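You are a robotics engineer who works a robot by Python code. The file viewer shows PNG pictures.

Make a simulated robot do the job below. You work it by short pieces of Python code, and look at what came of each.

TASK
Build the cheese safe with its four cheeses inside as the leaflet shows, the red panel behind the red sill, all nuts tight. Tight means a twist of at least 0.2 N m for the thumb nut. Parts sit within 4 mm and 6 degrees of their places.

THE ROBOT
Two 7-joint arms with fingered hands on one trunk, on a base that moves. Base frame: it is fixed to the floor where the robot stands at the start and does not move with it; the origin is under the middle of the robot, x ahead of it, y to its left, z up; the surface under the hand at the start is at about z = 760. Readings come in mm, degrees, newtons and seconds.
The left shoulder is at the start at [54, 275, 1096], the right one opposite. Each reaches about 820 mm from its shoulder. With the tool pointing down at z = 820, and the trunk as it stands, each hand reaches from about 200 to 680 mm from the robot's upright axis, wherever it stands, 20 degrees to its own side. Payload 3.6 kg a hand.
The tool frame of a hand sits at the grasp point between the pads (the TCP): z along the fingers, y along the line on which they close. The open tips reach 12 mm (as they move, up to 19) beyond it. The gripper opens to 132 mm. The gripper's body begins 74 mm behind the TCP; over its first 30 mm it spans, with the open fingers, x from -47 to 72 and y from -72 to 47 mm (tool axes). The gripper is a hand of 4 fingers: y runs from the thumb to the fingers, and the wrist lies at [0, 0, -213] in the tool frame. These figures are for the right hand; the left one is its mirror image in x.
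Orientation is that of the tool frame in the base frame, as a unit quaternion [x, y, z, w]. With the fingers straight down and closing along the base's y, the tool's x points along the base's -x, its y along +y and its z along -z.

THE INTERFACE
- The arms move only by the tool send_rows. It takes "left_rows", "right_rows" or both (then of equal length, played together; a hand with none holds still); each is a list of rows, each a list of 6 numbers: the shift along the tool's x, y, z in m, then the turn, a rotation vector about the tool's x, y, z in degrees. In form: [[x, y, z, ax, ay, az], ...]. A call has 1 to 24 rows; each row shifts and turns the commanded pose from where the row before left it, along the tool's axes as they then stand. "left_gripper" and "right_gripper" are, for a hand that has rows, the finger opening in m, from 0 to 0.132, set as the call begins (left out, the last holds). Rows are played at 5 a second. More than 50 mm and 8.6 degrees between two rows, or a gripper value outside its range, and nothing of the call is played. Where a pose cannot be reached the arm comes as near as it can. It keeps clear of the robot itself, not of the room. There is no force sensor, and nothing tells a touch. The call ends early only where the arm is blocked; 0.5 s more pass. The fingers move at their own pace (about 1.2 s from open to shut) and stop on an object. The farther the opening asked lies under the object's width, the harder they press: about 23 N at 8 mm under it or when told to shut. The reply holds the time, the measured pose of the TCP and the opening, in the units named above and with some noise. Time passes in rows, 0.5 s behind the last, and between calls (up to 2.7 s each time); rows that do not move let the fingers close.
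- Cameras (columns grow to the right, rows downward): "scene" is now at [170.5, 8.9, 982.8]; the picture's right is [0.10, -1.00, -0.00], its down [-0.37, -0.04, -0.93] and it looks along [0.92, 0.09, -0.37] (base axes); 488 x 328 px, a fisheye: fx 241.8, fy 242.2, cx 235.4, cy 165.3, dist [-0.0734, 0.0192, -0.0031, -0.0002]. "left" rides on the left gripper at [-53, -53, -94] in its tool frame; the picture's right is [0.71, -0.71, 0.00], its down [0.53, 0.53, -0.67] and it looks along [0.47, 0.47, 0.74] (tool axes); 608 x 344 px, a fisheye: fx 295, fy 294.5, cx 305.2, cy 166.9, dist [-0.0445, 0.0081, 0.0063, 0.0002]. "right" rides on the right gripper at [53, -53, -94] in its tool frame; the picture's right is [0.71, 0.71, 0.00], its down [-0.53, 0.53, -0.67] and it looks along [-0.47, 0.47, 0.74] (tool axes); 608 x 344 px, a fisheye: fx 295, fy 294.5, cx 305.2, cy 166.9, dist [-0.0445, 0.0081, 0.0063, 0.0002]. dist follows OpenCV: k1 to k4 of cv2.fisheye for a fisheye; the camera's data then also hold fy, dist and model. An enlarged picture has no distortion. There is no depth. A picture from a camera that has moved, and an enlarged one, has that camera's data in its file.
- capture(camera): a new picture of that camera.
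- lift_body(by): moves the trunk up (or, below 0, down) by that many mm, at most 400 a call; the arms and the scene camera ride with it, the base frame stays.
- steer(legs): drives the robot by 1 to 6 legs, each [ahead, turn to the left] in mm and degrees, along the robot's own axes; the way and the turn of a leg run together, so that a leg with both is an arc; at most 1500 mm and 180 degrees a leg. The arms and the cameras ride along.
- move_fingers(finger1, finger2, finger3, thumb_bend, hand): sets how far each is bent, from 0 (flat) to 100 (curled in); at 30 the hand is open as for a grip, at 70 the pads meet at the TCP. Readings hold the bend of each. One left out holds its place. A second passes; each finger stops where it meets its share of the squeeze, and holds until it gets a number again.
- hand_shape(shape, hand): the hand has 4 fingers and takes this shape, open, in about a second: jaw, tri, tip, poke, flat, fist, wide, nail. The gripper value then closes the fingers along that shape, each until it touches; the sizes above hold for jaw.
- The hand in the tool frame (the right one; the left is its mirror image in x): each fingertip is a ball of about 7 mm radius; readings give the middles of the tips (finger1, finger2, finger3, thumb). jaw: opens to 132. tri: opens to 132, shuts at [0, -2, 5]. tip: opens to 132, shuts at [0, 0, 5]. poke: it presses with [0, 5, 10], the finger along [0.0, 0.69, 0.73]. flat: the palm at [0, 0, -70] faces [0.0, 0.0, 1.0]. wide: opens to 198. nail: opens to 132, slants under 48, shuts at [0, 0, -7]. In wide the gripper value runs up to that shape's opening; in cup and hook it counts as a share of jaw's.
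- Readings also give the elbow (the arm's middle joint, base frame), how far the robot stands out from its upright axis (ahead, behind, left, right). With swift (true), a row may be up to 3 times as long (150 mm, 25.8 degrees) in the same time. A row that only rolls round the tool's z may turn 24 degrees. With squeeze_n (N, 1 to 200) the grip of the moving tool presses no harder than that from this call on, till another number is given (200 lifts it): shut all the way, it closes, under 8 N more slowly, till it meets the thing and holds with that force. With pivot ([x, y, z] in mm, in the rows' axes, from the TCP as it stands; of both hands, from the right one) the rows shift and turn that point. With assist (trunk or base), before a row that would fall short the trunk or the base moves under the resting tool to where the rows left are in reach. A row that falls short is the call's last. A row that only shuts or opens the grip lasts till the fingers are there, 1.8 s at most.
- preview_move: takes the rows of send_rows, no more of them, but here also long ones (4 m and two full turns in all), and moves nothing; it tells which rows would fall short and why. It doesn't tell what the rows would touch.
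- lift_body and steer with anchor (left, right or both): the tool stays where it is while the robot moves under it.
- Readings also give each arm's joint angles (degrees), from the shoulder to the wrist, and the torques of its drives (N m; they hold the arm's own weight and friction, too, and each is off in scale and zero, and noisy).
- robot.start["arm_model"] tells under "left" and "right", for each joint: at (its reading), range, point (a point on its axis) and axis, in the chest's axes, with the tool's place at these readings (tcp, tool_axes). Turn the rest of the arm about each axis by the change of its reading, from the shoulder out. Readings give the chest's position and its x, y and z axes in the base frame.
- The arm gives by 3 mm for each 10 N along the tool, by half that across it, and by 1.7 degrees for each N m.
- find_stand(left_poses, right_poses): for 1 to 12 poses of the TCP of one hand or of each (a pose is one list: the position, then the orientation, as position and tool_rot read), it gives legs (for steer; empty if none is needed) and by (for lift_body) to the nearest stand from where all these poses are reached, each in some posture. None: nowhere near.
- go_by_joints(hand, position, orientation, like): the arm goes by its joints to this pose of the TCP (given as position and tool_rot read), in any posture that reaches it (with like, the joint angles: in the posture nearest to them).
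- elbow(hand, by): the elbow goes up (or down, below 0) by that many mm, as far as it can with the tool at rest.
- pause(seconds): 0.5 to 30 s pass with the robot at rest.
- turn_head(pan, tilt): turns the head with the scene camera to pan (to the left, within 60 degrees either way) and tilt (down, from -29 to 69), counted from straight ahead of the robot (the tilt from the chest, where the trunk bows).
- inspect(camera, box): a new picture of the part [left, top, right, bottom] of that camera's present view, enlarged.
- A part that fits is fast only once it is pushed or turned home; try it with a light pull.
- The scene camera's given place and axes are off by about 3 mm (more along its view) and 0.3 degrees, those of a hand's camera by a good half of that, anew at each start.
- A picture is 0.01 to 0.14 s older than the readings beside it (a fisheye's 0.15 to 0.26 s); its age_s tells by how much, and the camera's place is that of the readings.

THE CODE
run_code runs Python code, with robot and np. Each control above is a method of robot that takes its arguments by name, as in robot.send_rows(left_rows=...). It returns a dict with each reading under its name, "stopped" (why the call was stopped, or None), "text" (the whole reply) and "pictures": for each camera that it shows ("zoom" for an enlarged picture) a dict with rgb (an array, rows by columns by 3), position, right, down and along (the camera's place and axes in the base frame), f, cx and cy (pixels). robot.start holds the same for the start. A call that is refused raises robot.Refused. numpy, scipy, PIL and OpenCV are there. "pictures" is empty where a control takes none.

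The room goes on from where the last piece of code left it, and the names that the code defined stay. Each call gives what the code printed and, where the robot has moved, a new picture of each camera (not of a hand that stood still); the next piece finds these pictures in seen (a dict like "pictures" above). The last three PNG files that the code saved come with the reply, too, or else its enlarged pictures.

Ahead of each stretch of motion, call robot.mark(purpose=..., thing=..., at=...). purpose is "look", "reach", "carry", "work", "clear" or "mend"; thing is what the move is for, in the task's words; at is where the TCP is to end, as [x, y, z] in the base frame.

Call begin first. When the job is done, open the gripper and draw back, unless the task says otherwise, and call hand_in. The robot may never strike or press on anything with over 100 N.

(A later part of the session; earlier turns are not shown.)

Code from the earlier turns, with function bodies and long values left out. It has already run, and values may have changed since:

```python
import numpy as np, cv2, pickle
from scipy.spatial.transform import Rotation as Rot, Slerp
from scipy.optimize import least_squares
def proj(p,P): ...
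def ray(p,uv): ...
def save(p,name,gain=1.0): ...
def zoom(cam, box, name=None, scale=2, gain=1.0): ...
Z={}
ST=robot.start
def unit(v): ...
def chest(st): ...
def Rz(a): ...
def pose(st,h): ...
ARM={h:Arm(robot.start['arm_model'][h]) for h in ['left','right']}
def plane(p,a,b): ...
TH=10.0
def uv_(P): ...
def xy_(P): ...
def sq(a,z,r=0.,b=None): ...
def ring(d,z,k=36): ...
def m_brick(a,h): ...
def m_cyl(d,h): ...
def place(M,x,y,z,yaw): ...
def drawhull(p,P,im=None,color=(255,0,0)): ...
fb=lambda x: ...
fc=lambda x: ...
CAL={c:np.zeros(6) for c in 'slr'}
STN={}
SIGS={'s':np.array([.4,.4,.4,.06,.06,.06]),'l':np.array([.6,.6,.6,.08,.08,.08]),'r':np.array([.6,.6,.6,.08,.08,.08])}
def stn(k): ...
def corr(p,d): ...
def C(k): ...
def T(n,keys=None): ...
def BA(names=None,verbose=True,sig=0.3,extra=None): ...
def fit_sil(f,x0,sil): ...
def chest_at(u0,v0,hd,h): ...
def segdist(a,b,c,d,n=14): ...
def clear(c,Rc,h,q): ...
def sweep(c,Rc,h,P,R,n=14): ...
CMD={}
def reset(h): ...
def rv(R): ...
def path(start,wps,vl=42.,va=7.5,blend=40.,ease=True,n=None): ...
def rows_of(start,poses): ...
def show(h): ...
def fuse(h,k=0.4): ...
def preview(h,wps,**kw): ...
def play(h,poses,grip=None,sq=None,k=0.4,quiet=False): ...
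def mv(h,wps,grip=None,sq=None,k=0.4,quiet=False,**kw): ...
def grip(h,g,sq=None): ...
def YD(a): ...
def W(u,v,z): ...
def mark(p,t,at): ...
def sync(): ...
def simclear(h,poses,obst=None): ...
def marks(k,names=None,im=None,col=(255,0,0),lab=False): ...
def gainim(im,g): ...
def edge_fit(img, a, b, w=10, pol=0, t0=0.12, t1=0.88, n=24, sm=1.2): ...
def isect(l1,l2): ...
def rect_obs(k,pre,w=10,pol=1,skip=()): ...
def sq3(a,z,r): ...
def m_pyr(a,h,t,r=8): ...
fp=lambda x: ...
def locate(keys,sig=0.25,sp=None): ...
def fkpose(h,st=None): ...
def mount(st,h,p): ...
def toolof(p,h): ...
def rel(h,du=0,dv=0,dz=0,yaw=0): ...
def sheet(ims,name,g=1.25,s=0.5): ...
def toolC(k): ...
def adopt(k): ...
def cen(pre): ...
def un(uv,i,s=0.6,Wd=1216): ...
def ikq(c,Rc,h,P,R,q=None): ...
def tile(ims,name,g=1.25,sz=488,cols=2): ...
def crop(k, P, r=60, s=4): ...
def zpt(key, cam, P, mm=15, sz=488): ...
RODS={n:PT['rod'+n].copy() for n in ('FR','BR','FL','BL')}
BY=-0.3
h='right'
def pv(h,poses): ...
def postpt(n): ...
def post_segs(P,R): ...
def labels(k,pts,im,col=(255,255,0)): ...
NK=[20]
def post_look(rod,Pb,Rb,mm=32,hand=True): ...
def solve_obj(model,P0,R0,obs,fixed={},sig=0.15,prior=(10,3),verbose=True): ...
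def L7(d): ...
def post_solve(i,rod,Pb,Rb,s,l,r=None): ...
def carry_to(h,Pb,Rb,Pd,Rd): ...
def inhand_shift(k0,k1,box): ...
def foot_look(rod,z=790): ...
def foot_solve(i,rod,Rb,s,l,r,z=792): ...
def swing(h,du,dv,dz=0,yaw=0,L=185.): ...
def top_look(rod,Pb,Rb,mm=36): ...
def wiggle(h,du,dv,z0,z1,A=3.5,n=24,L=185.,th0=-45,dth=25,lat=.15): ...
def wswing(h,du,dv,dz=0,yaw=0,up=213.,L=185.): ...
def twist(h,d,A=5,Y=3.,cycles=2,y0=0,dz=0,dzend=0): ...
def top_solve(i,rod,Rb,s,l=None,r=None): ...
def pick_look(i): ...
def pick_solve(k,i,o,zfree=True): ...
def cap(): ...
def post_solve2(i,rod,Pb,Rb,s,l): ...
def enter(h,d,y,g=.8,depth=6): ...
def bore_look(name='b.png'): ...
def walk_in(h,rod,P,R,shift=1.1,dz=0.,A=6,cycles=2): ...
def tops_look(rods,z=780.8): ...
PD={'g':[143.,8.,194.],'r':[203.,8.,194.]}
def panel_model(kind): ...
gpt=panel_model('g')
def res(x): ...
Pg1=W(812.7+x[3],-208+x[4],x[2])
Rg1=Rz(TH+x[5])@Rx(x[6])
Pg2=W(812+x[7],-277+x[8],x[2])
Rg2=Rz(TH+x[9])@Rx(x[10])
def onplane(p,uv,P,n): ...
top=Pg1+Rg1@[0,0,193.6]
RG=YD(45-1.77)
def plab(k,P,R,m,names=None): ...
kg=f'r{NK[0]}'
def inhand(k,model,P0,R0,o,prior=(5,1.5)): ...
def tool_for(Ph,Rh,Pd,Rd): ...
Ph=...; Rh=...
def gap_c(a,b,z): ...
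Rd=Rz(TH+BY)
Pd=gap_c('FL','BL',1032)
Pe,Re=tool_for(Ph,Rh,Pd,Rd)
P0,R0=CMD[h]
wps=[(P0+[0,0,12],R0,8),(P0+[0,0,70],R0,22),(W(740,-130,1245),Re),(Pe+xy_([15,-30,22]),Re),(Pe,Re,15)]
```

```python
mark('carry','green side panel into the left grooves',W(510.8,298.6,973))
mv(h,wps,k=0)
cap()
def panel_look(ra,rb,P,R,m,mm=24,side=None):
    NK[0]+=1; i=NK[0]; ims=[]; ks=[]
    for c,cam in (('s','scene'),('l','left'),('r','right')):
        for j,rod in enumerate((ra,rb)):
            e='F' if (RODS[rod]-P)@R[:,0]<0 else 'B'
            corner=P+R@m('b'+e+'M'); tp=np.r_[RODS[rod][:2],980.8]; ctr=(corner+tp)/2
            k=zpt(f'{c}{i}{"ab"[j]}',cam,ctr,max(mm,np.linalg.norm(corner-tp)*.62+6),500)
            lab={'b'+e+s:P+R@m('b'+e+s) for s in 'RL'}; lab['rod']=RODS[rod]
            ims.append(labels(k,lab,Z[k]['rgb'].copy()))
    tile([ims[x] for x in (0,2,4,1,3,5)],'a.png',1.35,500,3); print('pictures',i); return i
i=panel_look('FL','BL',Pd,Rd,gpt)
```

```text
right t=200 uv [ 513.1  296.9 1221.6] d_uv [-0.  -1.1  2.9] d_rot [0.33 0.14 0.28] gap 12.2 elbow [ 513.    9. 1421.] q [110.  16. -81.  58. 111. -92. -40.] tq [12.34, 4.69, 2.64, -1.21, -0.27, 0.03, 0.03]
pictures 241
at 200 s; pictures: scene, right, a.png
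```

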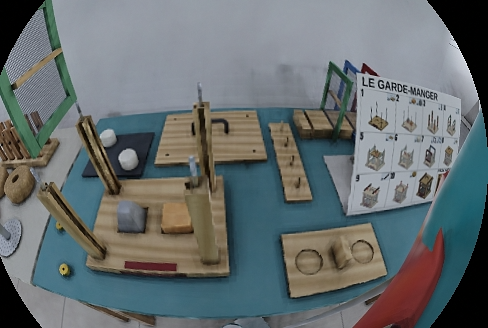

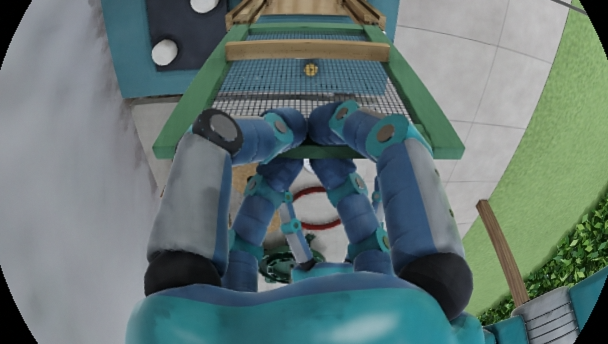

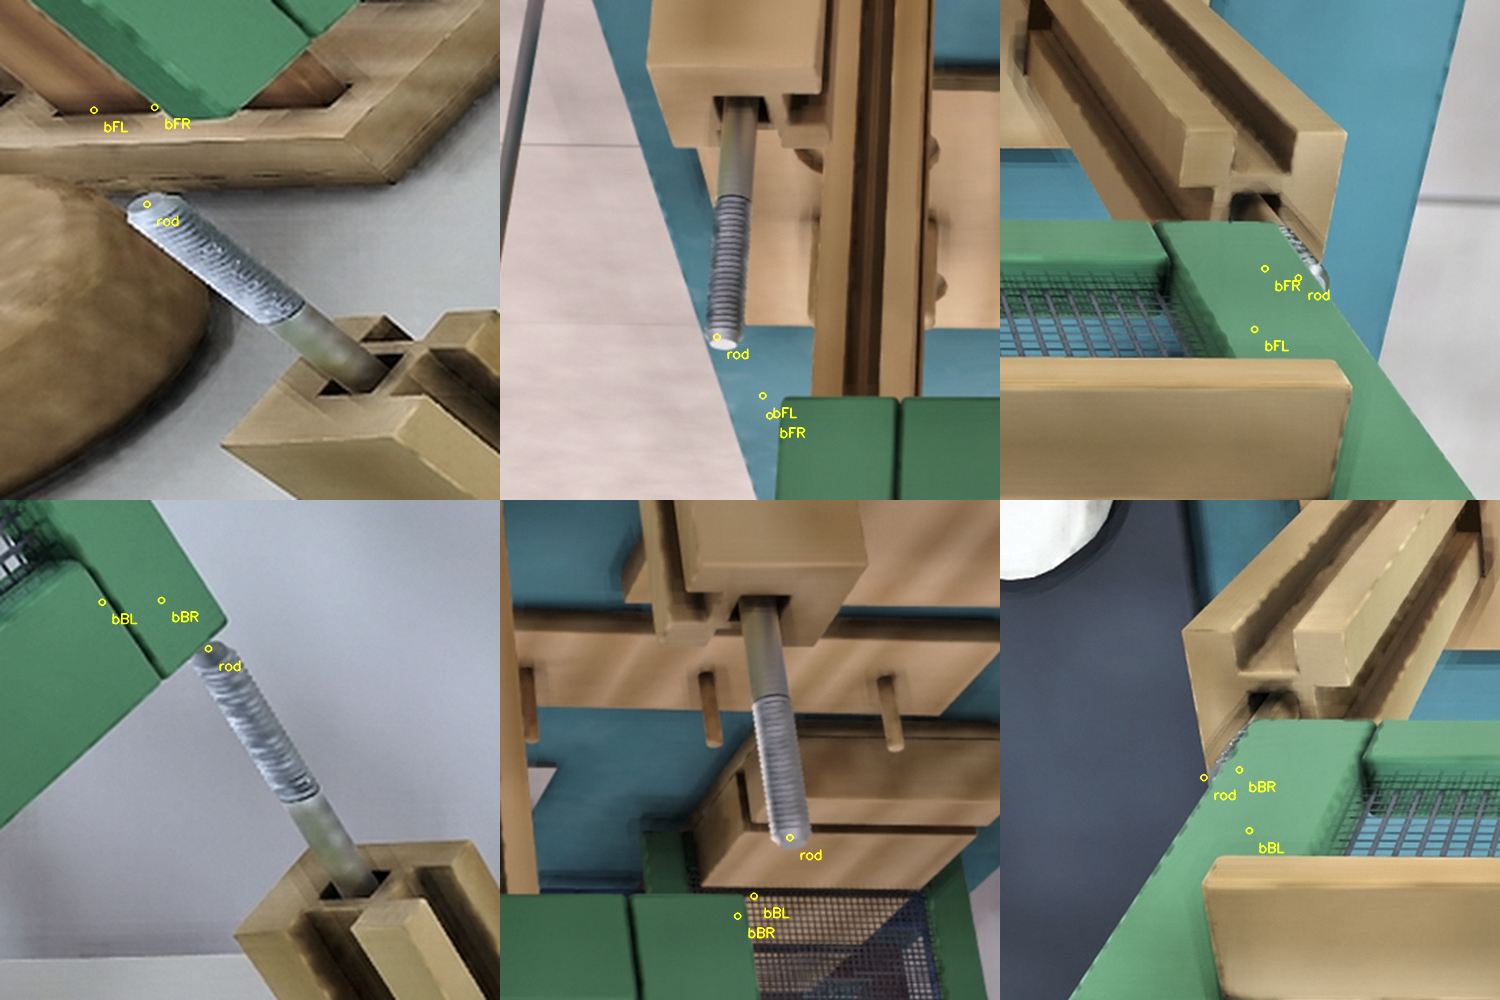

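```python
print(ST['right_fingertips'],ST['right_bend'])
NK[0]+=1; kg=f'r{NK[0]}'; Z[kg]=zoom('right',[130,0,480,200],None,2)
save(plab(kg,Pd,Rd,gpt,['bFR','bBR','tMR','tML','tFR','tBR']),'a.png',1.3); print(kg)
NK[0]+=1; kl=zpt(f'l{NK[0]}','left',pose(ST,'right')[0],50,700); save(Z[kl],'b.png',1.3)
```

```text
[[10.5, 0.5, 5.3], [0.3, 11.7, 5.0], [-12.2, 0.0, 4.1], [0.4, -9.9, 3.8]] [68.0, 67.0, 68.0, 66.0]
r242
at 200 s; pictures: a.png, b.png
```

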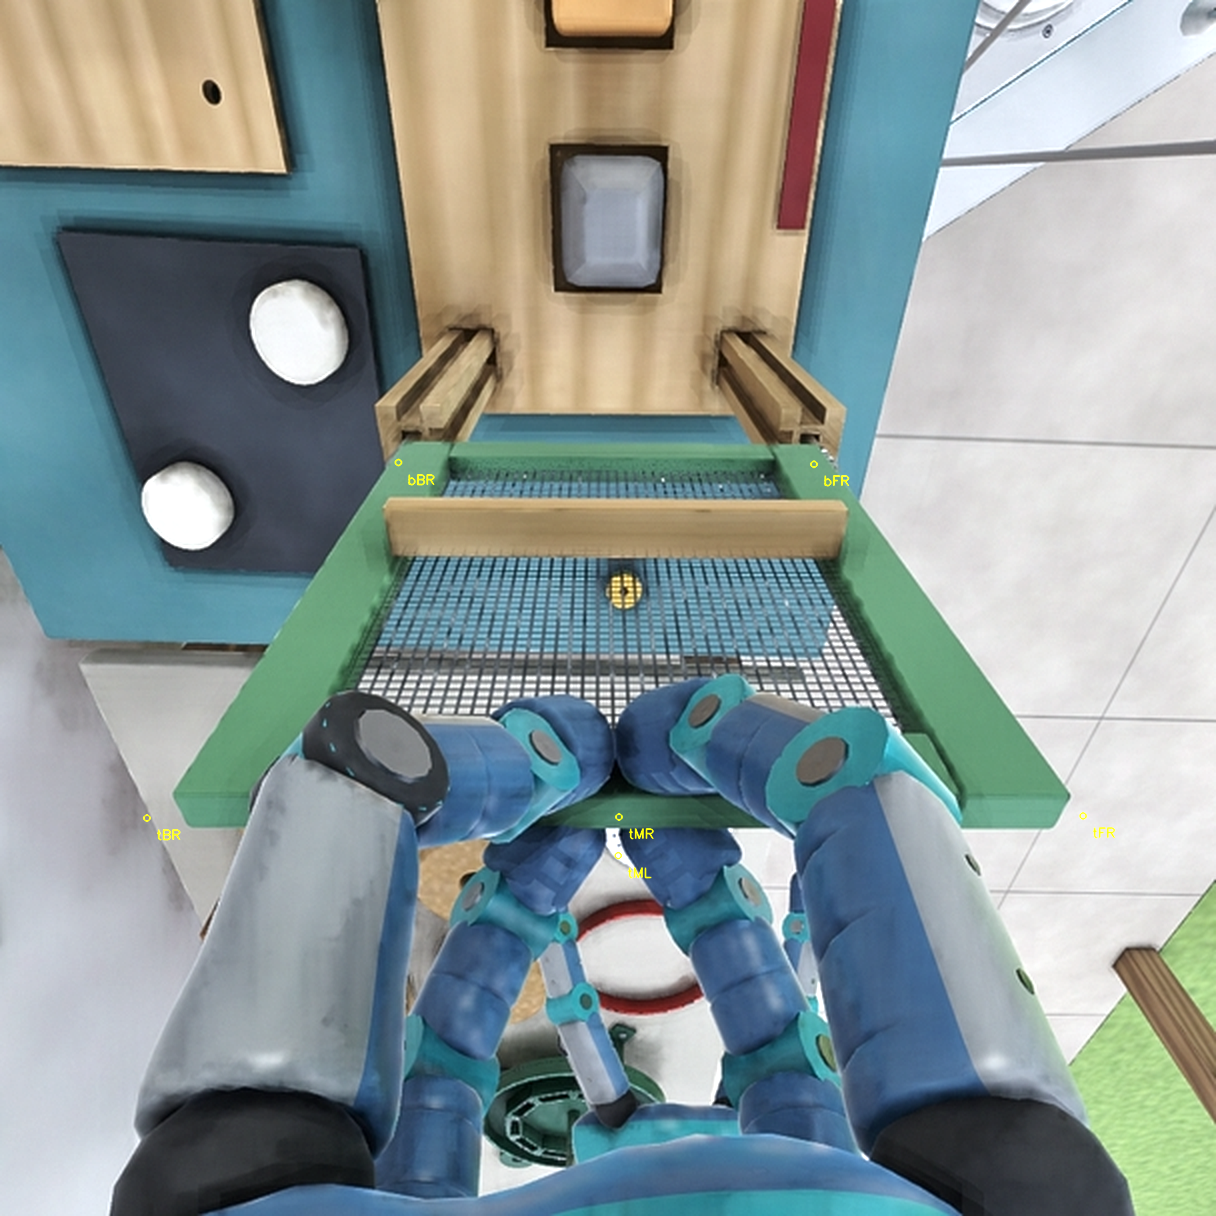

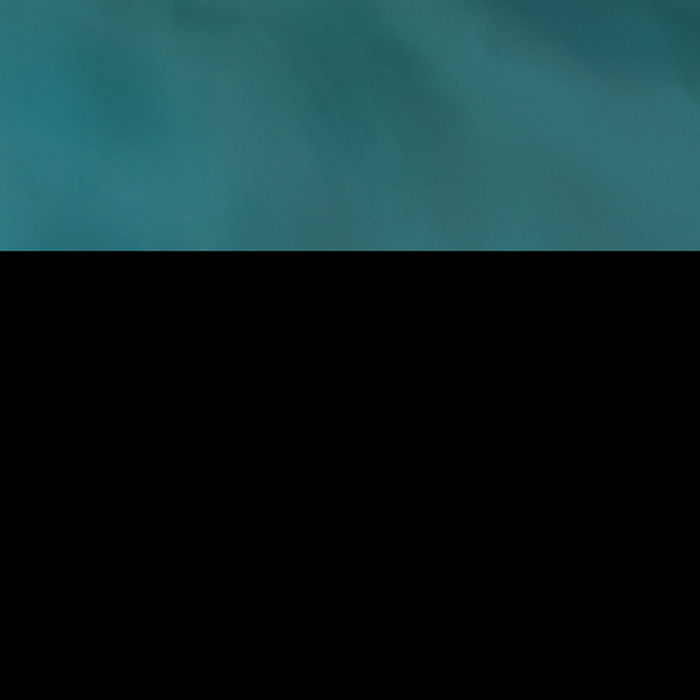

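```python
Ph2,Rh2=inhand('r242',gpt,Pd,Rd,dict(tBR=(173,795),tBL=(189,828),tFR=(1069,795),tFL=(1054,828),bBR=(403,443),bFR=(816,444)),prior=(10,3))
print('top before',Ph+Rh@[0,0,193.6],'now',Ph2+Rh2@[0,0,193.6],'foot',Ph,Ph2)
print(ST['clock'])
```

```text
res [-1.3 -2.   1.5  2.7  2.4 -2.3 -2.9  1.8  0.1 -0.7  0.4  0.7] shift [-1.45 -4.63 -6.17] rot [-1.41  0.08 -0.05]
top before [ 1.31  1.92 -6.91] now [-0.27  1.69  1.31] foot [ -1.37   2.32 186.67] [  1.2   -2.36 194.86]
200.0
at 200 s; pictures: none, as the robot has not moved
```

```python
def psolve(i,ra,rb,model,P0,R0,t,extra={},prior=(10,3),fx={}):
    """t: list of six dicts in tile order (s_a,l_a,r_a,s_b,l_b,r_b) with tile coordinates"""
    obs={}
    for j,o in enumerate(t):
        if o:
            k=f'{"slr"[j%3]}{i}{"ab"[j//3]}'; rod=(ra,rb)[j//3]
            obs[k]={(rod if n=='rod' else n):(uv[0]-500*(j%3),uv[1]-500*(j//3)) for n,uv in o.items()}
    obs.update(extra)
    return solve_obj(model,P0,R0,obs,{**RODS,**fx},prior=prior)
P,R=psolve(241,'FL','BL',gpt,Pd,Rd,[dict(bFR=(238,112),bFL=(180,118),rod=(150,203)),dict(bFL=(782,397),rod=(723,343)),dict(bFR=(1275,222)),
   dict(bBR=(228,622),rod=(212,650)),dict(bBL=(743,894),rod=(791,840)),dict(bBR=(1254,720))],
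   {'r242':dict(tBR=(173,795),tBL=(189,828),tFR=(1069,795),tFL=(1054,828))})
print(uv_(P-Pd),uv_(rv(R@Rd.T)))
Pt,Rt=toolC('r242'); print('tool',uv_(Pt),'top in tool',Rt.T@(P+R@[0,0,193.6]-Pt),'foot',Rt.T@(P-Pt))
for k in ('s241a','l241a','r242'): print(k,STN[stn(k)])
```

```text
sd [0.13 0.21 0.12 0.13 0.08 0.12] off>0.35mm: [('s241a', 'bFR', np.float64(0.39)), ('s241b', 'bBR', np.float64(0.43)), ('r242', 'tBR', np.float64(0.43)), ('r242', 'tBL', np.float64(0.43)), ('r242', 'tFR', np.float64(0.46)), ('r242', 'tFL', np.float64(0.55))]
[ 0.9  -6.93 -3.38] [-1.45  0.13  0.25]
tool [ 513.08  295.24 1223.4 ] top in tool [-0.34  1.57  1.25] foot [  1.52  -2.13 194.81]
s241a [ 0.36  0.55 -0.86  0.07  0.    0.01]
l241a [-0.26 -0.28 -1.58  0.08 -0.07  0.09]
r242 [-2.51  0.35 -3.44  0.04  0.09 -0.24]
at 200 s; pictures: none, as the robot has not moved
```

```python
def move_obj(h,P,R,Pd,Rd,ref):
    """command that takes the held thing from its measured pose (P,R) to (Pd,Rd); ref = tool position in the same frame"""
    D=Rd@R.T; return CMD[h][0]+(Pd+D@(ref-P)-ref),D@CMD[h][1]
ref=Pt
a=move_obj(h,P,R,gap_c('FL','BL',1018),Rd,ref); b=move_obj(h,P,R,gap_c('FL','BL',983.5),Rd,ref)
mv(h,[(*a,7),(*b,12)],k=0,blend=5)
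cap(); Pd=gap_c('FL','BL',983.5)
i=panel_look('FL','BL',Pd,Rd,gpt,mm=20)
NK[0]+=1; kg=f'r{NK[0]}'; Z[kg]=zoom('right',[130,0,480,200],None,2); print(kg,inhand_shift('r242',kg,(160,760,250,850)),inhand_shift('r242',kg,(1000,760,1090,850)))
```

```text
right t=202 uv [ 511.8  298.1 1175.3] d_uv [ 0.1 -1.9  1.7] d_rot [0.03 0.03 0.17] gap 11.3 elbow [ 520.    8. 1397.] q [105.  16. -82.  64. 108. -86. -37.] tq [12.99, 4.2, 2.95, -1.27, -0.19, -0.12, -0.01]
pictures 244
r245 (1, -2, 0.94) (1, 2, 0.97)
at 202 s; pictures: scene, right, a.png
```

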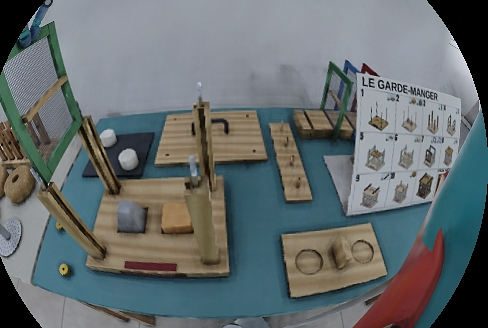

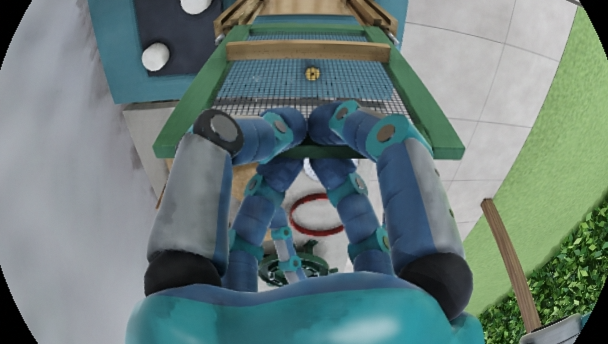

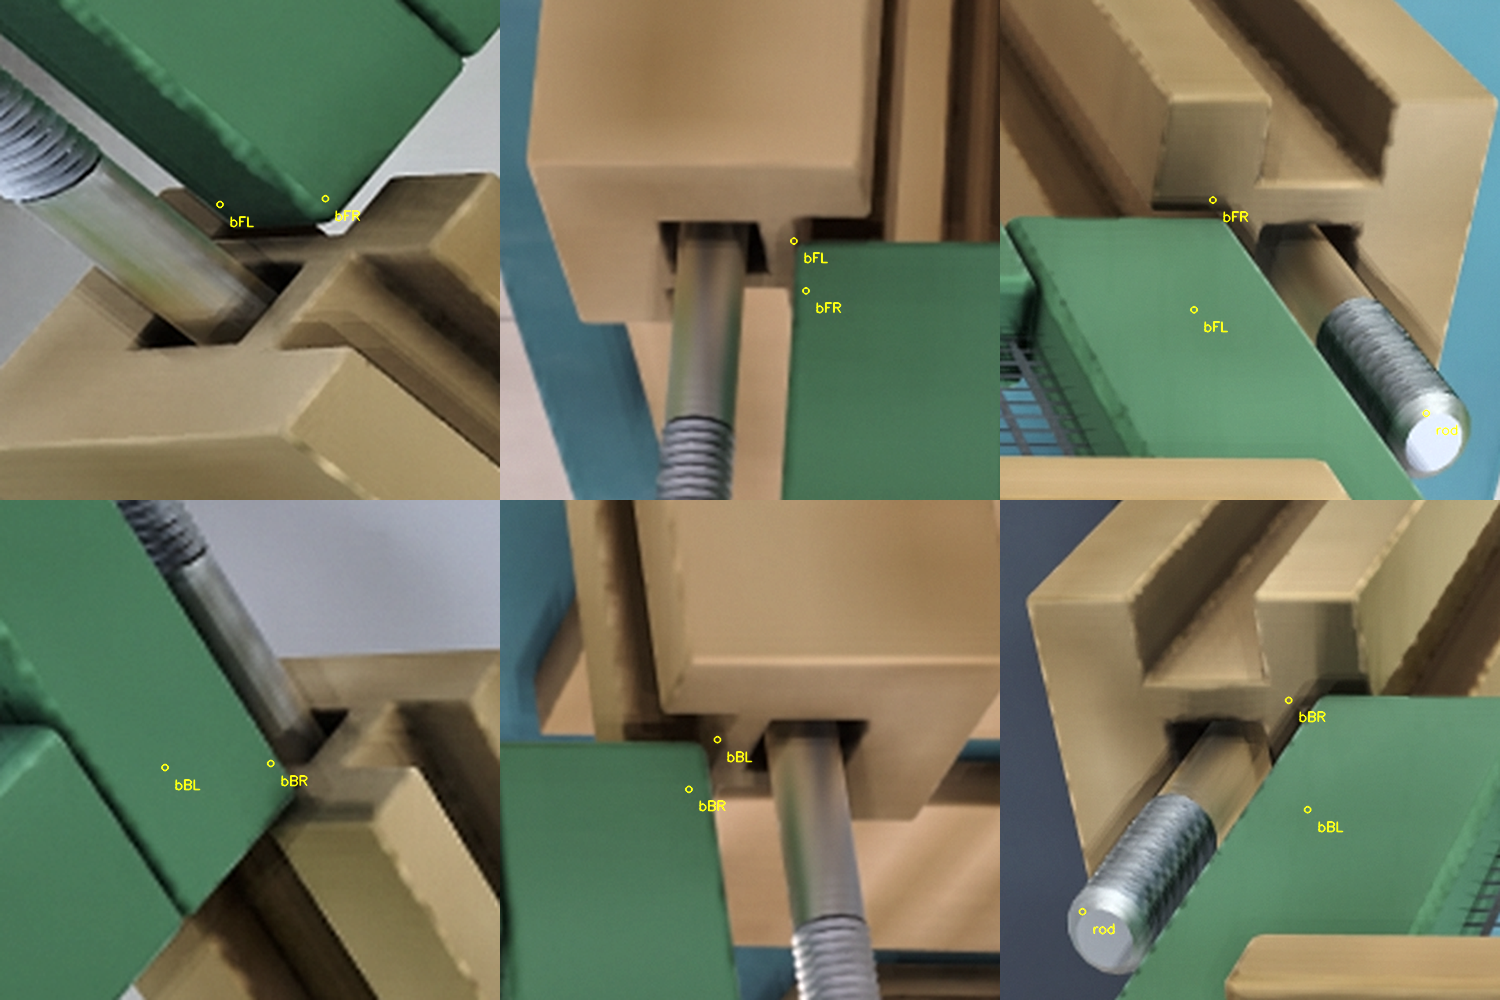

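```python
PTOP={r:np.zeros(2) for r in RODS}
def gsolve(i,ra,rb,model,P0,R0,t,extra={},tilt=.3):
    """t: six dicts in tile order; keys: panel corner names, 'rod', or (du,dv) landmarks on the post top"""
    obs=[]
    for j,o in enumerate(t):
        for n,uv in (o or {}).items(): obs.append((f'{"slr"[j%3]}{i}{"ab"[j//3]}',j//3,n,(uv[0]-500*(j%3),uv[1]-500*(j//3))))
    for k,o in extra.items():
        for n,uv in o.items(): obs.append((k,0,n,uv))
    sts=sorted({stn(o[0]) for o in obs}); si={s:a for a,s in enumerate(sts)}; rods=(ra,rb); RB=Rz(TH+BY)
    def un(x): return P0+x[:3],Rot.from_rotvec(np.radians(x[3:6])).as_matrix()@R0
    def res(x):
        P,R=un(x); out=[]
        for k,j,n,uv in obs:
            a=si[stn(k)]; p=corr(Z[k],CAL[k[0]]+x[12+6*a:18+6*a])
            if n=='rod': X=RODS[rods[j]]
            elif isinstance(n,tuple): X=np.r_[RODS[rods[j]][:2],980.8]+RB@(np.r_[x[6+3*j:8+3*j],0]+Rz(x[8+3*j])@[n[0],n[1],0])
            else: X=P+R@model(n)
            out.append(np.cross(X-p['position'],ray(p,uv))/.15)
        for s,a in si.items(): out.append(x[12+6*a:18+6*a]/(SIGS[s[0]]*1.6))
        w=x[3:6]@R0
        out+= [x[:3]/8,[w[0]/tilt,w[1]/1.,w[2]/3],x[6:12]/[.6,.6,1,.6,.6,1]]
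        return np.concatenate(out)
    f=least_squares(res,np.zeros(12+6*len(sts)),loss='soft_l1',f_scale=2); x=f.x; P,R=un(x)
    for s,a in si.items(): STN[s]=x[12+6*a:18+6*a]
    print('off>0.35:',[(o[0],o[2],round(np.linalg.norm(f.fun[3*a:3*a+3])*.15,2)) for a,o in enumerate(obs) if np.linalg.norm(f.fun[3*a:3*a+3])*.15>.35])
    print('post tops',x[6:9],x[9:12]); 
    tops=[np.r_[RODS[rods[j]][:2],980.8]+RB@np.r_[x[6+3*j:8+3*j],0] for j in (0,1)]
    for j in (0,1): PTOP[rods[j]]=x[6+3*j:8+3*j]
    ax=unit(tops[1]-tops[0]); ax*=np.sign(ax@R[:,0]); Rg=np.c_[ax,np.cross([0,0,1],ax),[0,0,1]]; Pg=(tops[0]+tops[1])/2
    for e in 'FB': print(' corner',e,'(along, across, up)',((P+R@model('b'+e+'M')-Pg)@Rg).round(2))
    print(' centre uv',uv_(P-Pg),'rot',uv_(rv(R@Rg.T)),'span',np.linalg.norm(tops[1]-tops[0]).round(1))
    return P,R,Pg,Rg
P,R,Pg,Rg=gsolve(244,'FL','BL',gpt,Pd,Rd,[
 {(13,-4.85):(393,178),(13,-13):(492,173),(-13,-13):(287,434),(-4.85,-13):(352,348),'bFR':(322,226)},
 {(-13,13):(528,163),(13,13):(859,163),(-13,-13):(581,323),(13,4.85):(870,216),'bFL':(797,242)},
 {(13,-13):(1170,96),(4.85,-13):(1269,98),(-4.85,-13):(1395,100),(-13,-13):(1497,101),(13,-4.85):(1153,207),'bFR':(1224,218),'rod':(1434,443)},
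 {(-13,-13):(372,822),(-4.85,-13):(417,768),'bBR':(296,797)},
 {(-13,13):(692,659),(-13,4.85):(664,712),(13,-13):(913,820),'bBL':(703,743)},
 {(13,-13):(1027,600),(4.85,-13):(1131,599),(-4.85,-13):(1256,598),(-13,-13):(1358,598),'bBR':(1324,696),'rod':(1104,941)}])
```

```text
off>0.35: [('r244a', (13, -4.85), np.float64(0.44)), ('r244a', 'bFR', np.float64(0.41))]
post tops [ 0.14  0.24 -0.22] [0.02 0.35 0.01]
 corner F (along, across, up) [-72.99  -0.64   1.44]
 corner B (along, across, up) [70.8  -2.22  0.76]
 centre uv [-1.11 -1.42  1.1 ] rot [ 0.12  0.27 -0.63] span 159.8
at 202 s; pictures: none, as the robot has not moved
```

```python
ref=P+R@[0,0,194.8]
D=Rz(.63); a=(CMD[h][0]+xy_([1.1,1.45,0.4]),D@CMD[h][1])
mv(h,[(*a,2)],k=0,n=1)
cap(); Pd=Pg+[0,0,1.5]
i=panel_look('FL','BL',Pd,Rg,gpt,mm=20)
```

```text
right t=202 uv [ 514.   298.8 1175.6] d_uv [ 1.1 -2.7  1.6] d_rot [ 0.03  0.03 -0.  ] gap 11.3 elbow [ 520.    7. 1392.] q [105.  16. -82.  63. 108. -86. -38.] tq [12.42, 3.77, 2.84, -1.07, -0.22, -0.03, 0.04]
pictures 246
at 202 s; pictures: scene, a.png
```

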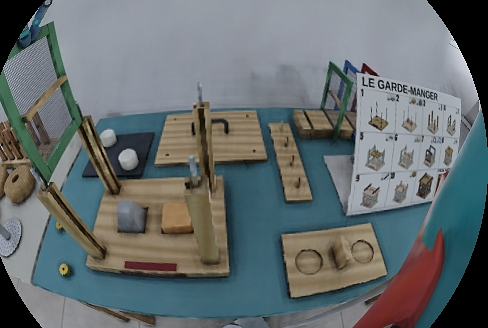

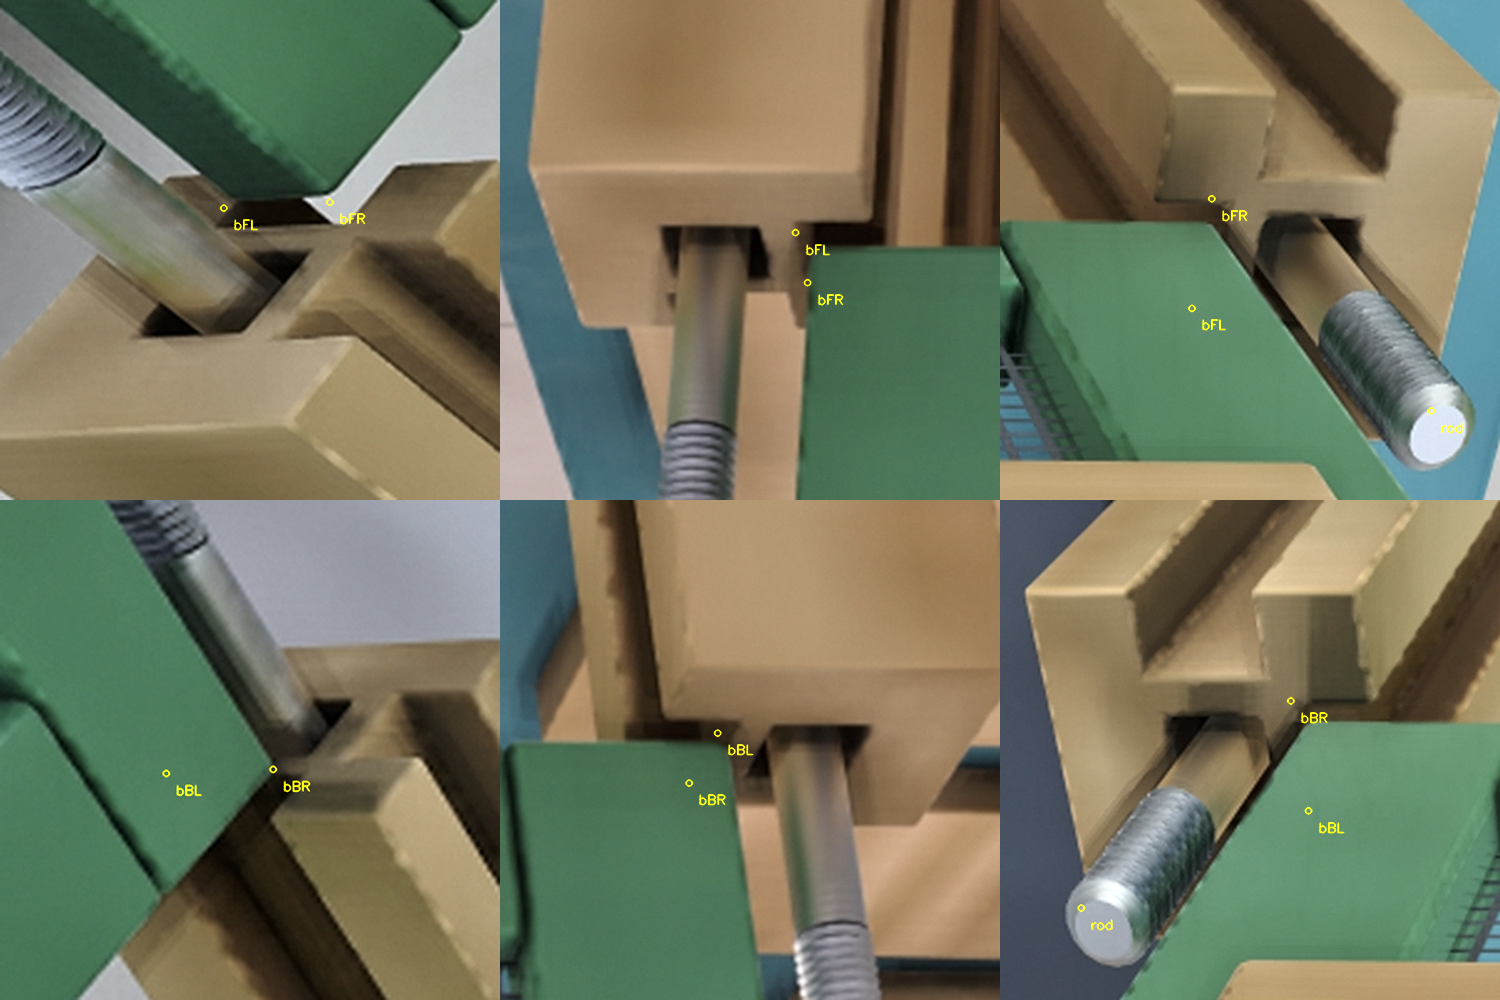

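```python
a=rel(h,0,-.15,-6.5)
mv(h,[(*a,2.5)],k=0)
cap(); Pd=Pg+[0,0,-4.5]
i=panel_look('FL','BL',Pd,Rg,gpt,mm=20)
NK[0]+=1; kg=f'r{NK[0]}'; Z[kg]=zoom('right',[130,0,480,200],None,2); print(kg,inhand_shift('r242',kg,(160,760,250,850)),inhand_shift('r242',kg,(1000,760,1090,850)))
```

```text
right t=204 uv [ 512.2  299.1 1169. ] d_uv [-0.6 -2.3  1.5] d_rot [0.03 0.03 0.05] gap 11.4 elbow [ 521.    8. 1392.] q [105.  16. -83.  63. 107. -86. -38.] tq [12.46, 4.34, 2.82, -0.98, -0.21, -0.06, 0.0]
pictures 247
r248 (1, -2, 0.93) (1, 1, 0.97)
at 204 s; pictures: scene, right, a.png
```

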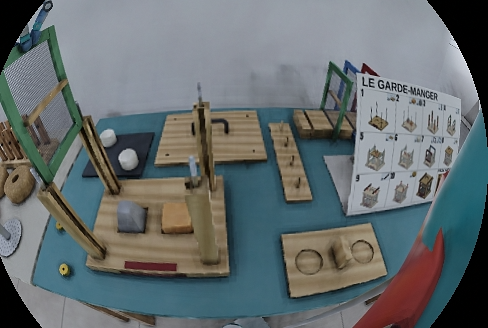

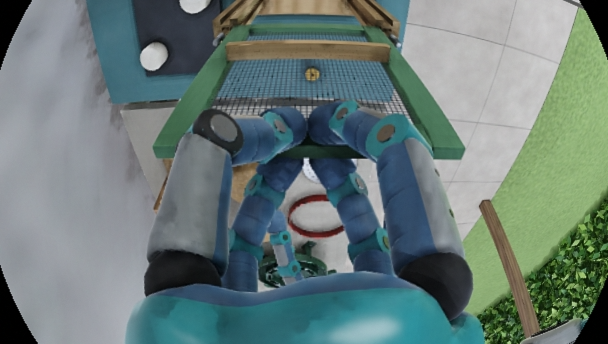

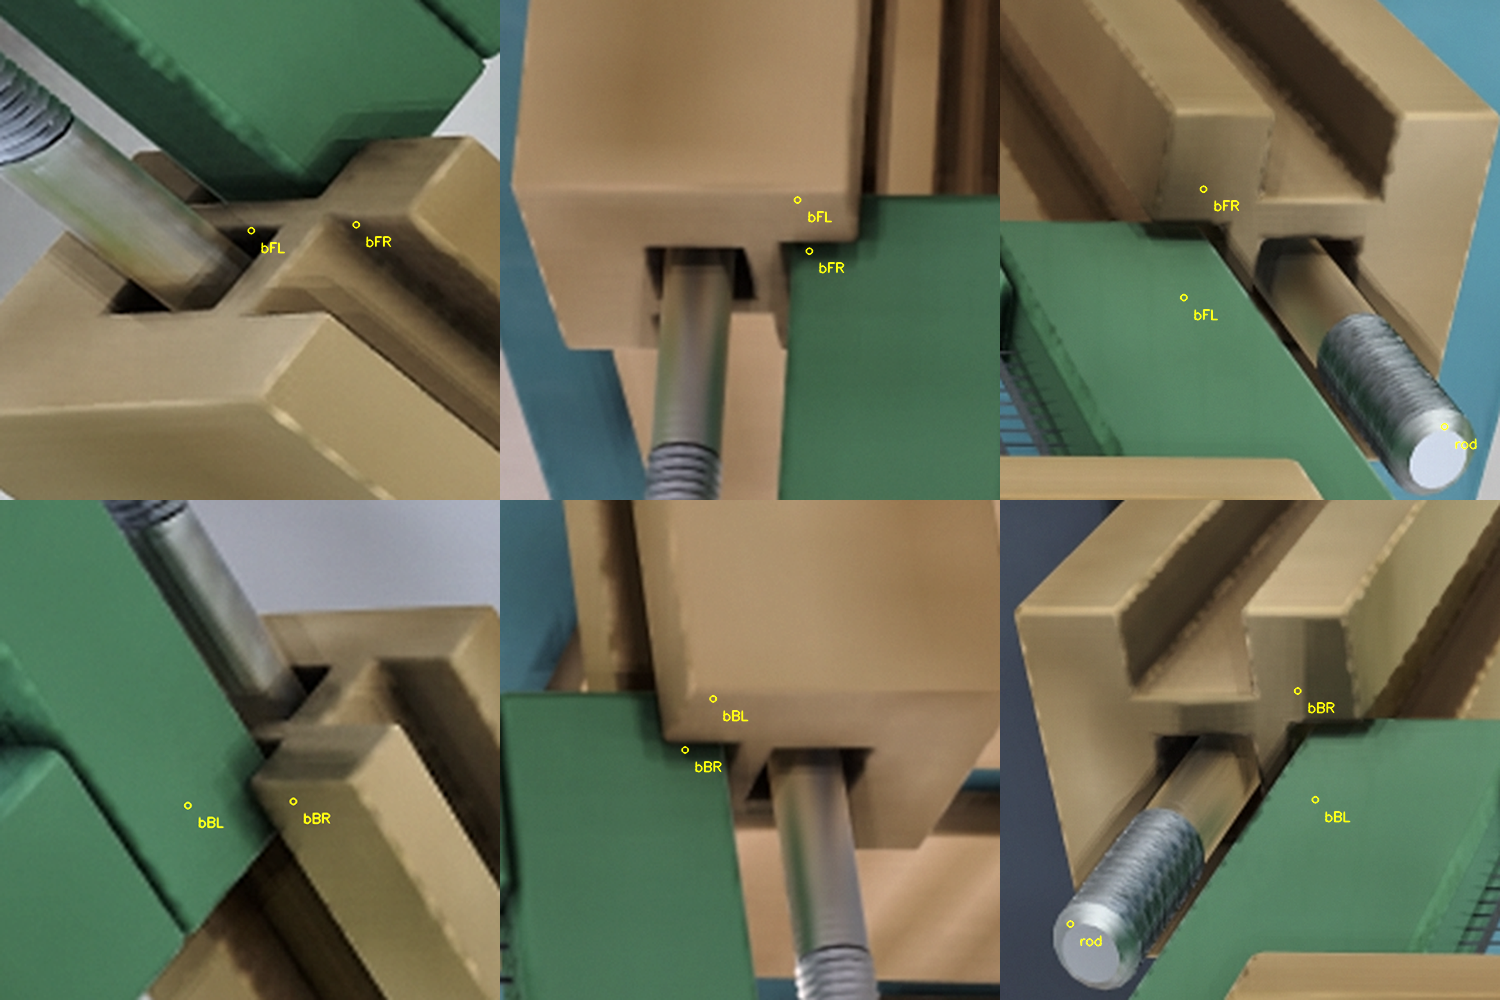

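```python
a=rel(h,0,0,-150)
mv(h,[(*a,16)],k=0)
cap(); Pd=Pg+[0,0,-154.5]
def ptop_look(ra,rb,P,R,m,mm=26):
    NK[0]+=1; i=NK[0]; ims=[]
    for c,cam in (('s','scene'),('l','left'),('r','right')):
        for j,rod in enumerate((ra,rb)):
            e='F' if (RODS[rod]-P)@R[:,0]<0 else 'B'
            corner=P+R@m('t'+e+'M'); tp=np.r_[RODS[rod][:2],980.8]; ctr=(corner+tp)/2
            k=zpt(f'{c}{i}{"ab"[j]}',cam,ctr,max(mm,np.linalg.norm(corner-tp)*.62+6),500)
            lab={'t'+e+s:P+R@m('t'+e+s) for s in 'RL'}; lab['rod']=RODS[rod]
            ims.append(labels(k,lab,Z[k]['rgb'].copy()))
    tile([ims[x] for x in (0,2,4,1,3,5)],'a.png',1.35,500,3); print('pictures',i); return i
i=ptop_look('FL','BL',Pd,Rg,gpt)
```

```text
right t=206 uv [ 512.8  300.6 1019.7] d_uv [-0.1 -0.7  2.2] d_rot [0.03 0.03 0.05] gap 11.4 elbow [ 519.   16. 1311.] q [ 92.  10. -91.  61.  99. -73. -38.] tq [12.78, 2.77, 2.88, -0.39, -0.2, -0.08, 0.0]
pictures 249
at 206 s; pictures: scene, right, a.png
```

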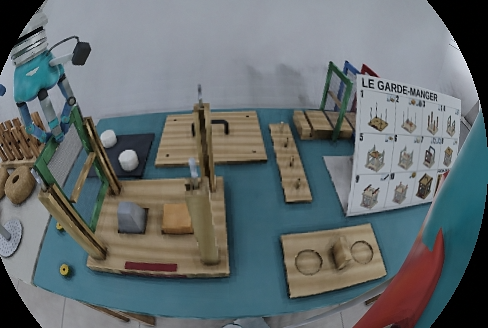

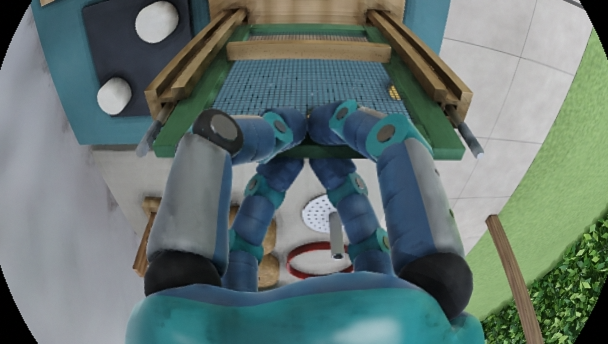

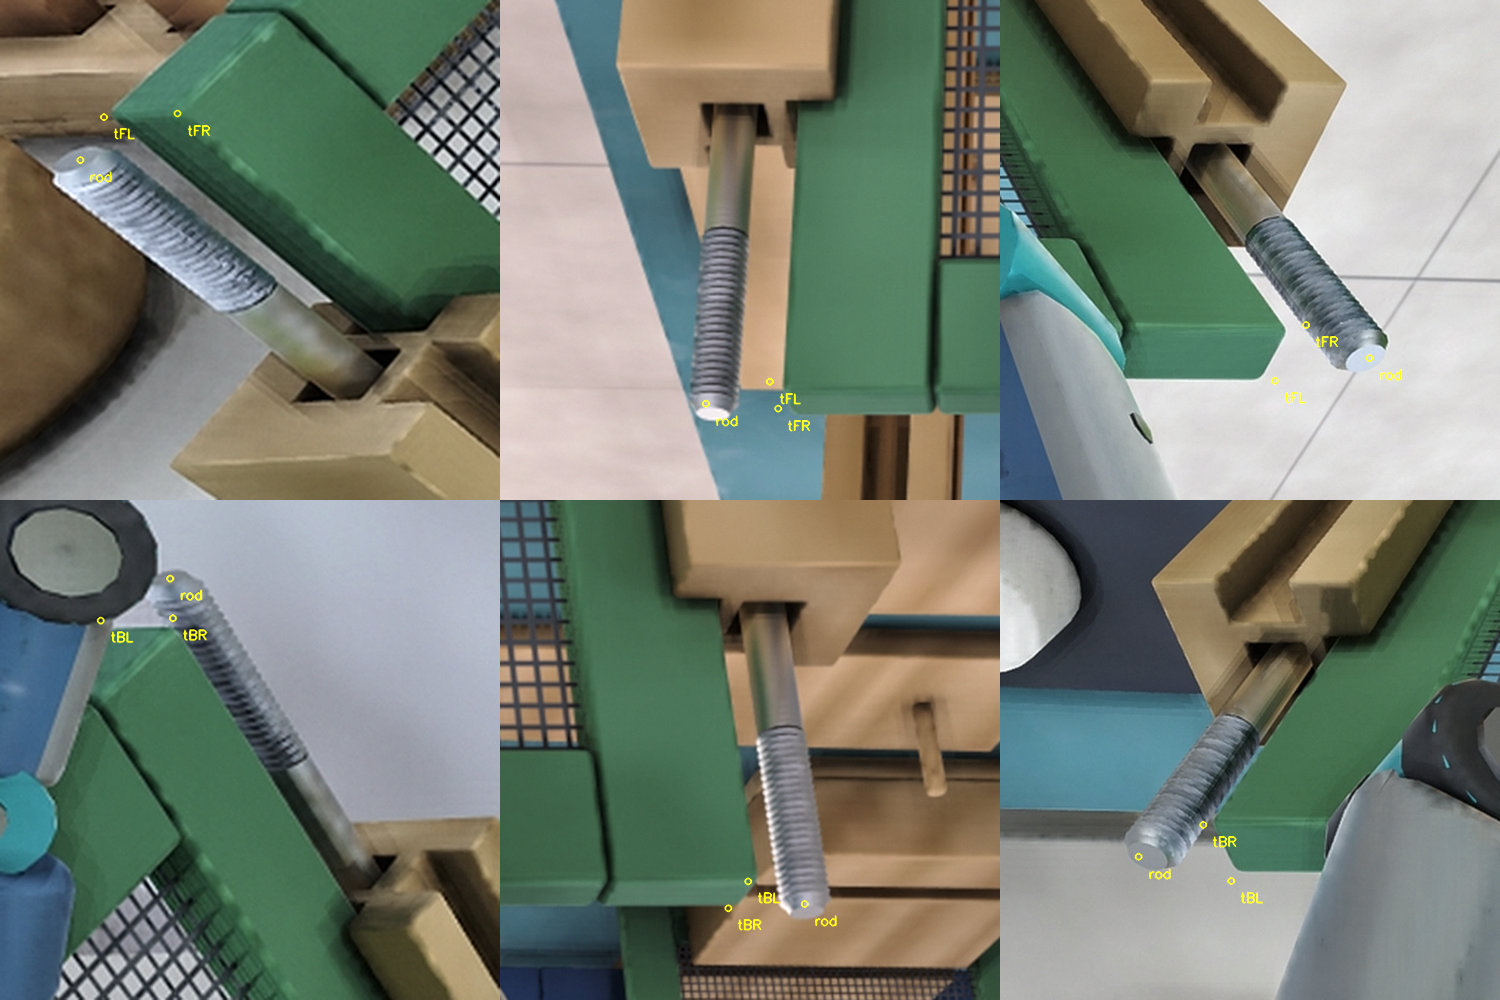

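```python
a=rel(h,-.6,0,-35); b=rel(h,-.6,0,-42)
mv(h,[(*a,12),(*b,3.5)],k=0,blend=3)
cap(); Pd=np.r_[Pg[:2],785.6]
i=ptop_look('FL','BL',Pd,Rg,gpt,mm=22)
NK[0]+=1; k=zpt(f's{NK[0]}','scene',Pd+[0,0,10],75,700); save(Z[k],'b.png',1.4)
```

```text
right t=208 uv [511.2 300.3 979.7] d_uv [-1.  -1.1  4.2] d_rot [ 0.21 -0.16  0.15] gap 11.4 elbow [ 515.   19. 1284.] q [ 88.   7. -92.  57.  96. -70. -39.] tq [10.82, 2.11, 1.68, 0.3, -0.23, -0.02, 0.01]
pictures 250
at 208 s; pictures: scene, right, a.png, b.png
```

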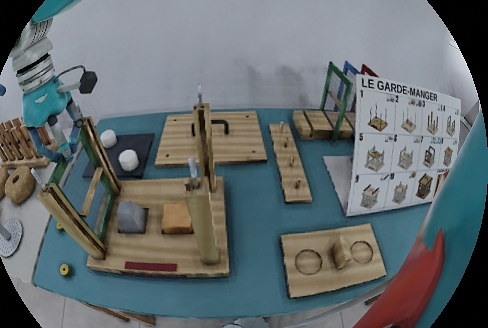

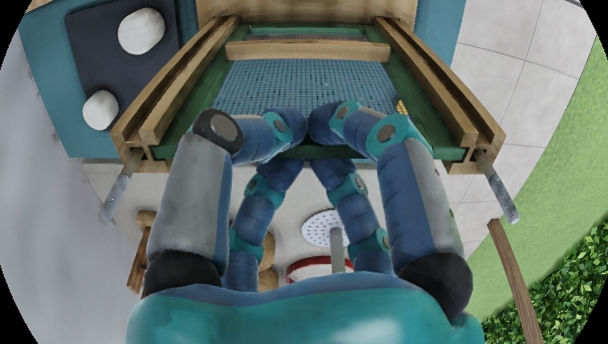

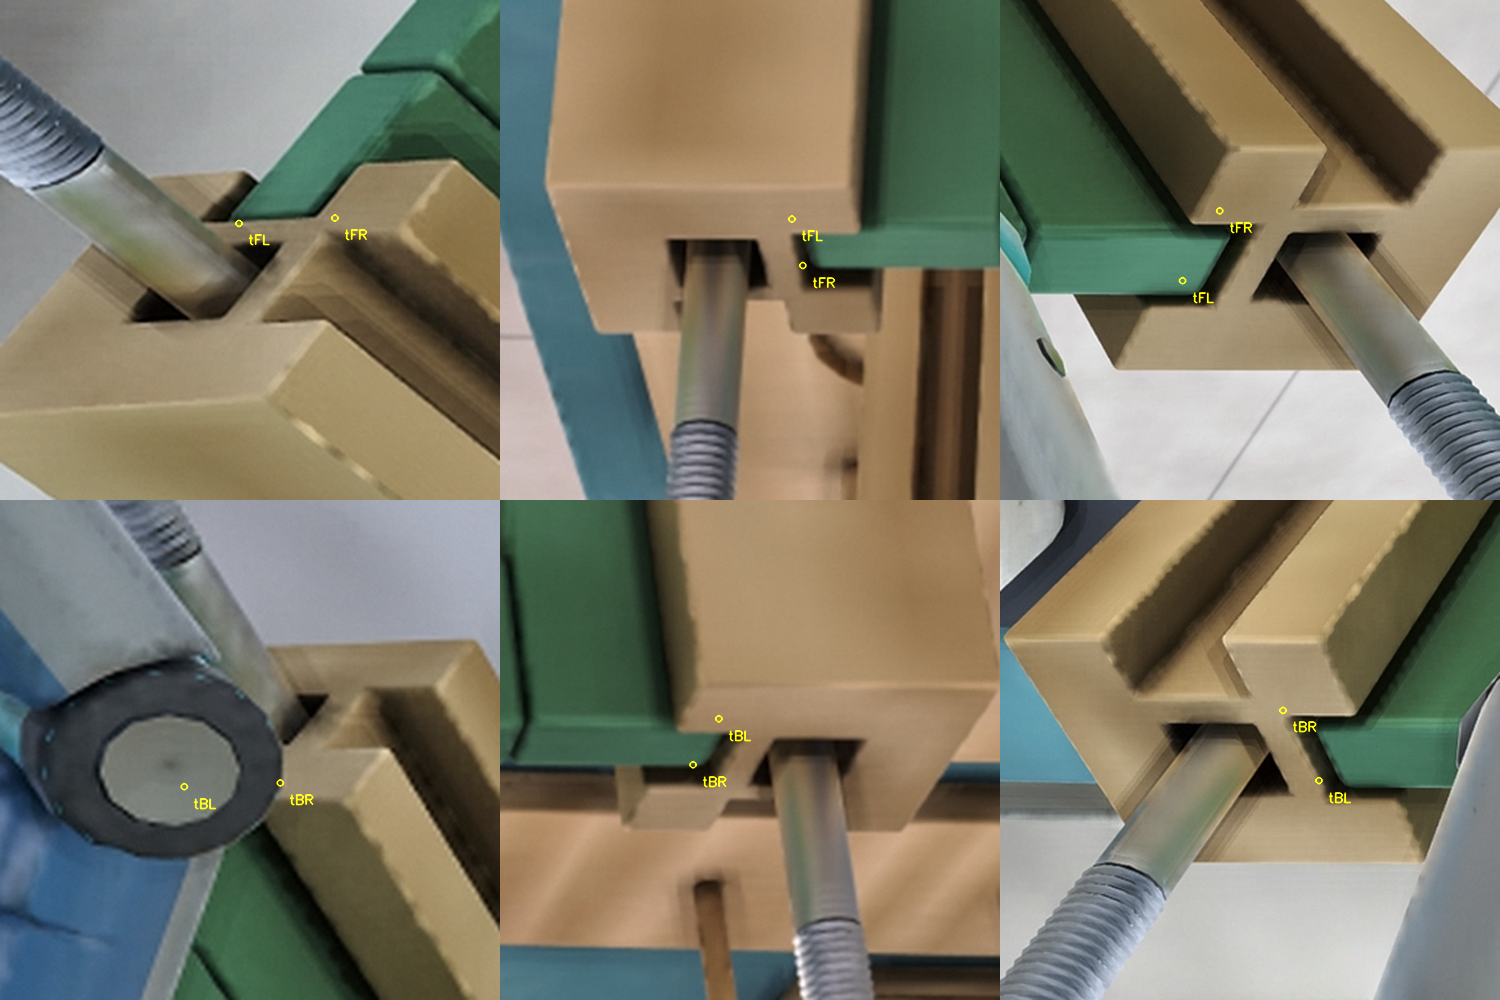

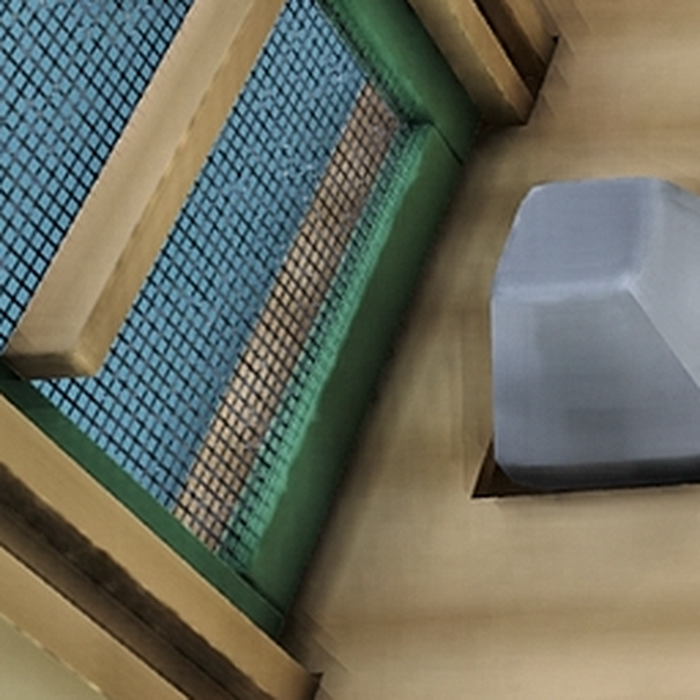

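```python
c,Rc=chest(ST); q=np.array(ST['right_joint angles'])
def simq(h,poses,q=None,step=3):
    c,Rc=chest(ST); q=np.array(ST[h+'_joint angles'] if q is None else q)
    for j,(P,R) in enumerate(poses):
        q,e=ARM[h].ik(Rc.T@(P+[0,0,4]-c),Rc.T@R,q,40,0); cl,el=clear(c,Rc,h,q)
        if j%step==0 or j==len(poses)-1: print(uv_(P).round(),'err %.1f cl %d'%(e,cl),uv_(el).round(),q.round())
    return q
P0,R0=CMD[h]
top2=Pg2+Rg2@[0,0,193.6]; RG=YD(45-1.75)
wps=[(P0+[0,0,100],R0,35),(top2+xy_([-70,70,110]),RG),(top2+[0,0,30],RG,30)]
q=simq(h,path(CMD[h],wps),step=6)
w2=[(top2+[0,0,70],RG),(W(720,-170,1240),YD(-20)),(W(590,0,1245),YD(-100)),(W(510,79,1222),YD(-135)),(W(510,79,975),YD(-135))]
q=simq(h,path((top2,RG),w2),q)
```

```text
[512. 301. 994.] err 0.0 cl 48 [ 516.   21. 1292.] [ 90.   8. -91.  58.  97. -72. -39.]
[ 573.  167. 1074.] err 0.0 cl 113 [ 593. -116. 1360.] [ 93.  39. -89.  92.  98. -75. -35.]
[ 673.  -56. 1070.] err 0.0 cl 158 [ 579. -316. 1374.] [ 85.  76. -92. 106.  97. -71. -58.]
[ 773. -239. 1033.] err 0.0 cl 332 [ 546. -381. 1361.] [ 74.  88. -95.  84. 105. -66. -95.]
[ 812. -278.  988.] err 0.0 cl 367 [ 562. -361. 1327.] [  67.   81.  -95.   66.  110.  -63. -109.]
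[ 812. -278.  981.] err 0.0 cl 366 [ 564. -359. 1323.] [  66.   80.  -95.   65.  110.  -62. -109.]
[ 792. -255. 1074.] err 0.0 cl 366 [ 544. -380. 1372.] [ 78.  88. -94.  78. 107. -72. -87.]
[ 760. -217. 1147.] err 0.0 cl 353 [ 529. -388. 1401.] [ 88.  92. -93.  89. 106. -81. -56.]
[ 729. -181. 1217.] err 0.0 cl 357 [ 524. -385. 1422.] [ 97.  93. -90.  94. 108. -91. -25.]
[ 693. -135. 1241.] err 0.0 cl 336 [ 529. -372. 1433.] [102.  90. -89. 101. 111. -93.   7.]
[ 658.  -88. 1242.] err 0.0 cl 304 [ 538. -352. 1442.] [105.  86. -89. 107. 113. -91.  39.]
[ 622.  -42. 1244.] err 0.0 cl 280 [ 549. -322. 1455.] [108.  80. -90. 111. 115. -89.  71.]
[ 582.    7. 1242.] err 0.0 cl 262 [ 557. -281. 1470.] [112.  73. -92. 113. 117. -85. 103.]
[ 533.   56. 1228.] err 0.0 cl 246 [ 560. -230. 1485.] [116.  63. -94. 116. 118. -79. 135.]
[ 510.   79. 1158.] err 0.0 cl 184 [ 571. -188. 1467.] [112.  55. -99. 119. 111. -69. 154.]
[ 510.   79. 1035.] err 0.0 cl 76 [ 592. -153. 1404.] [ 101.   47. -108.  118.   94.  -58.  161.]
[510.  79. 975.] err 0.0 cl 40 [ 597. -136. 1365.] [  94.   42. -111.  114.   86.  -53.  164.]
at 208 s; pictures: none, as the robot has not moved
```

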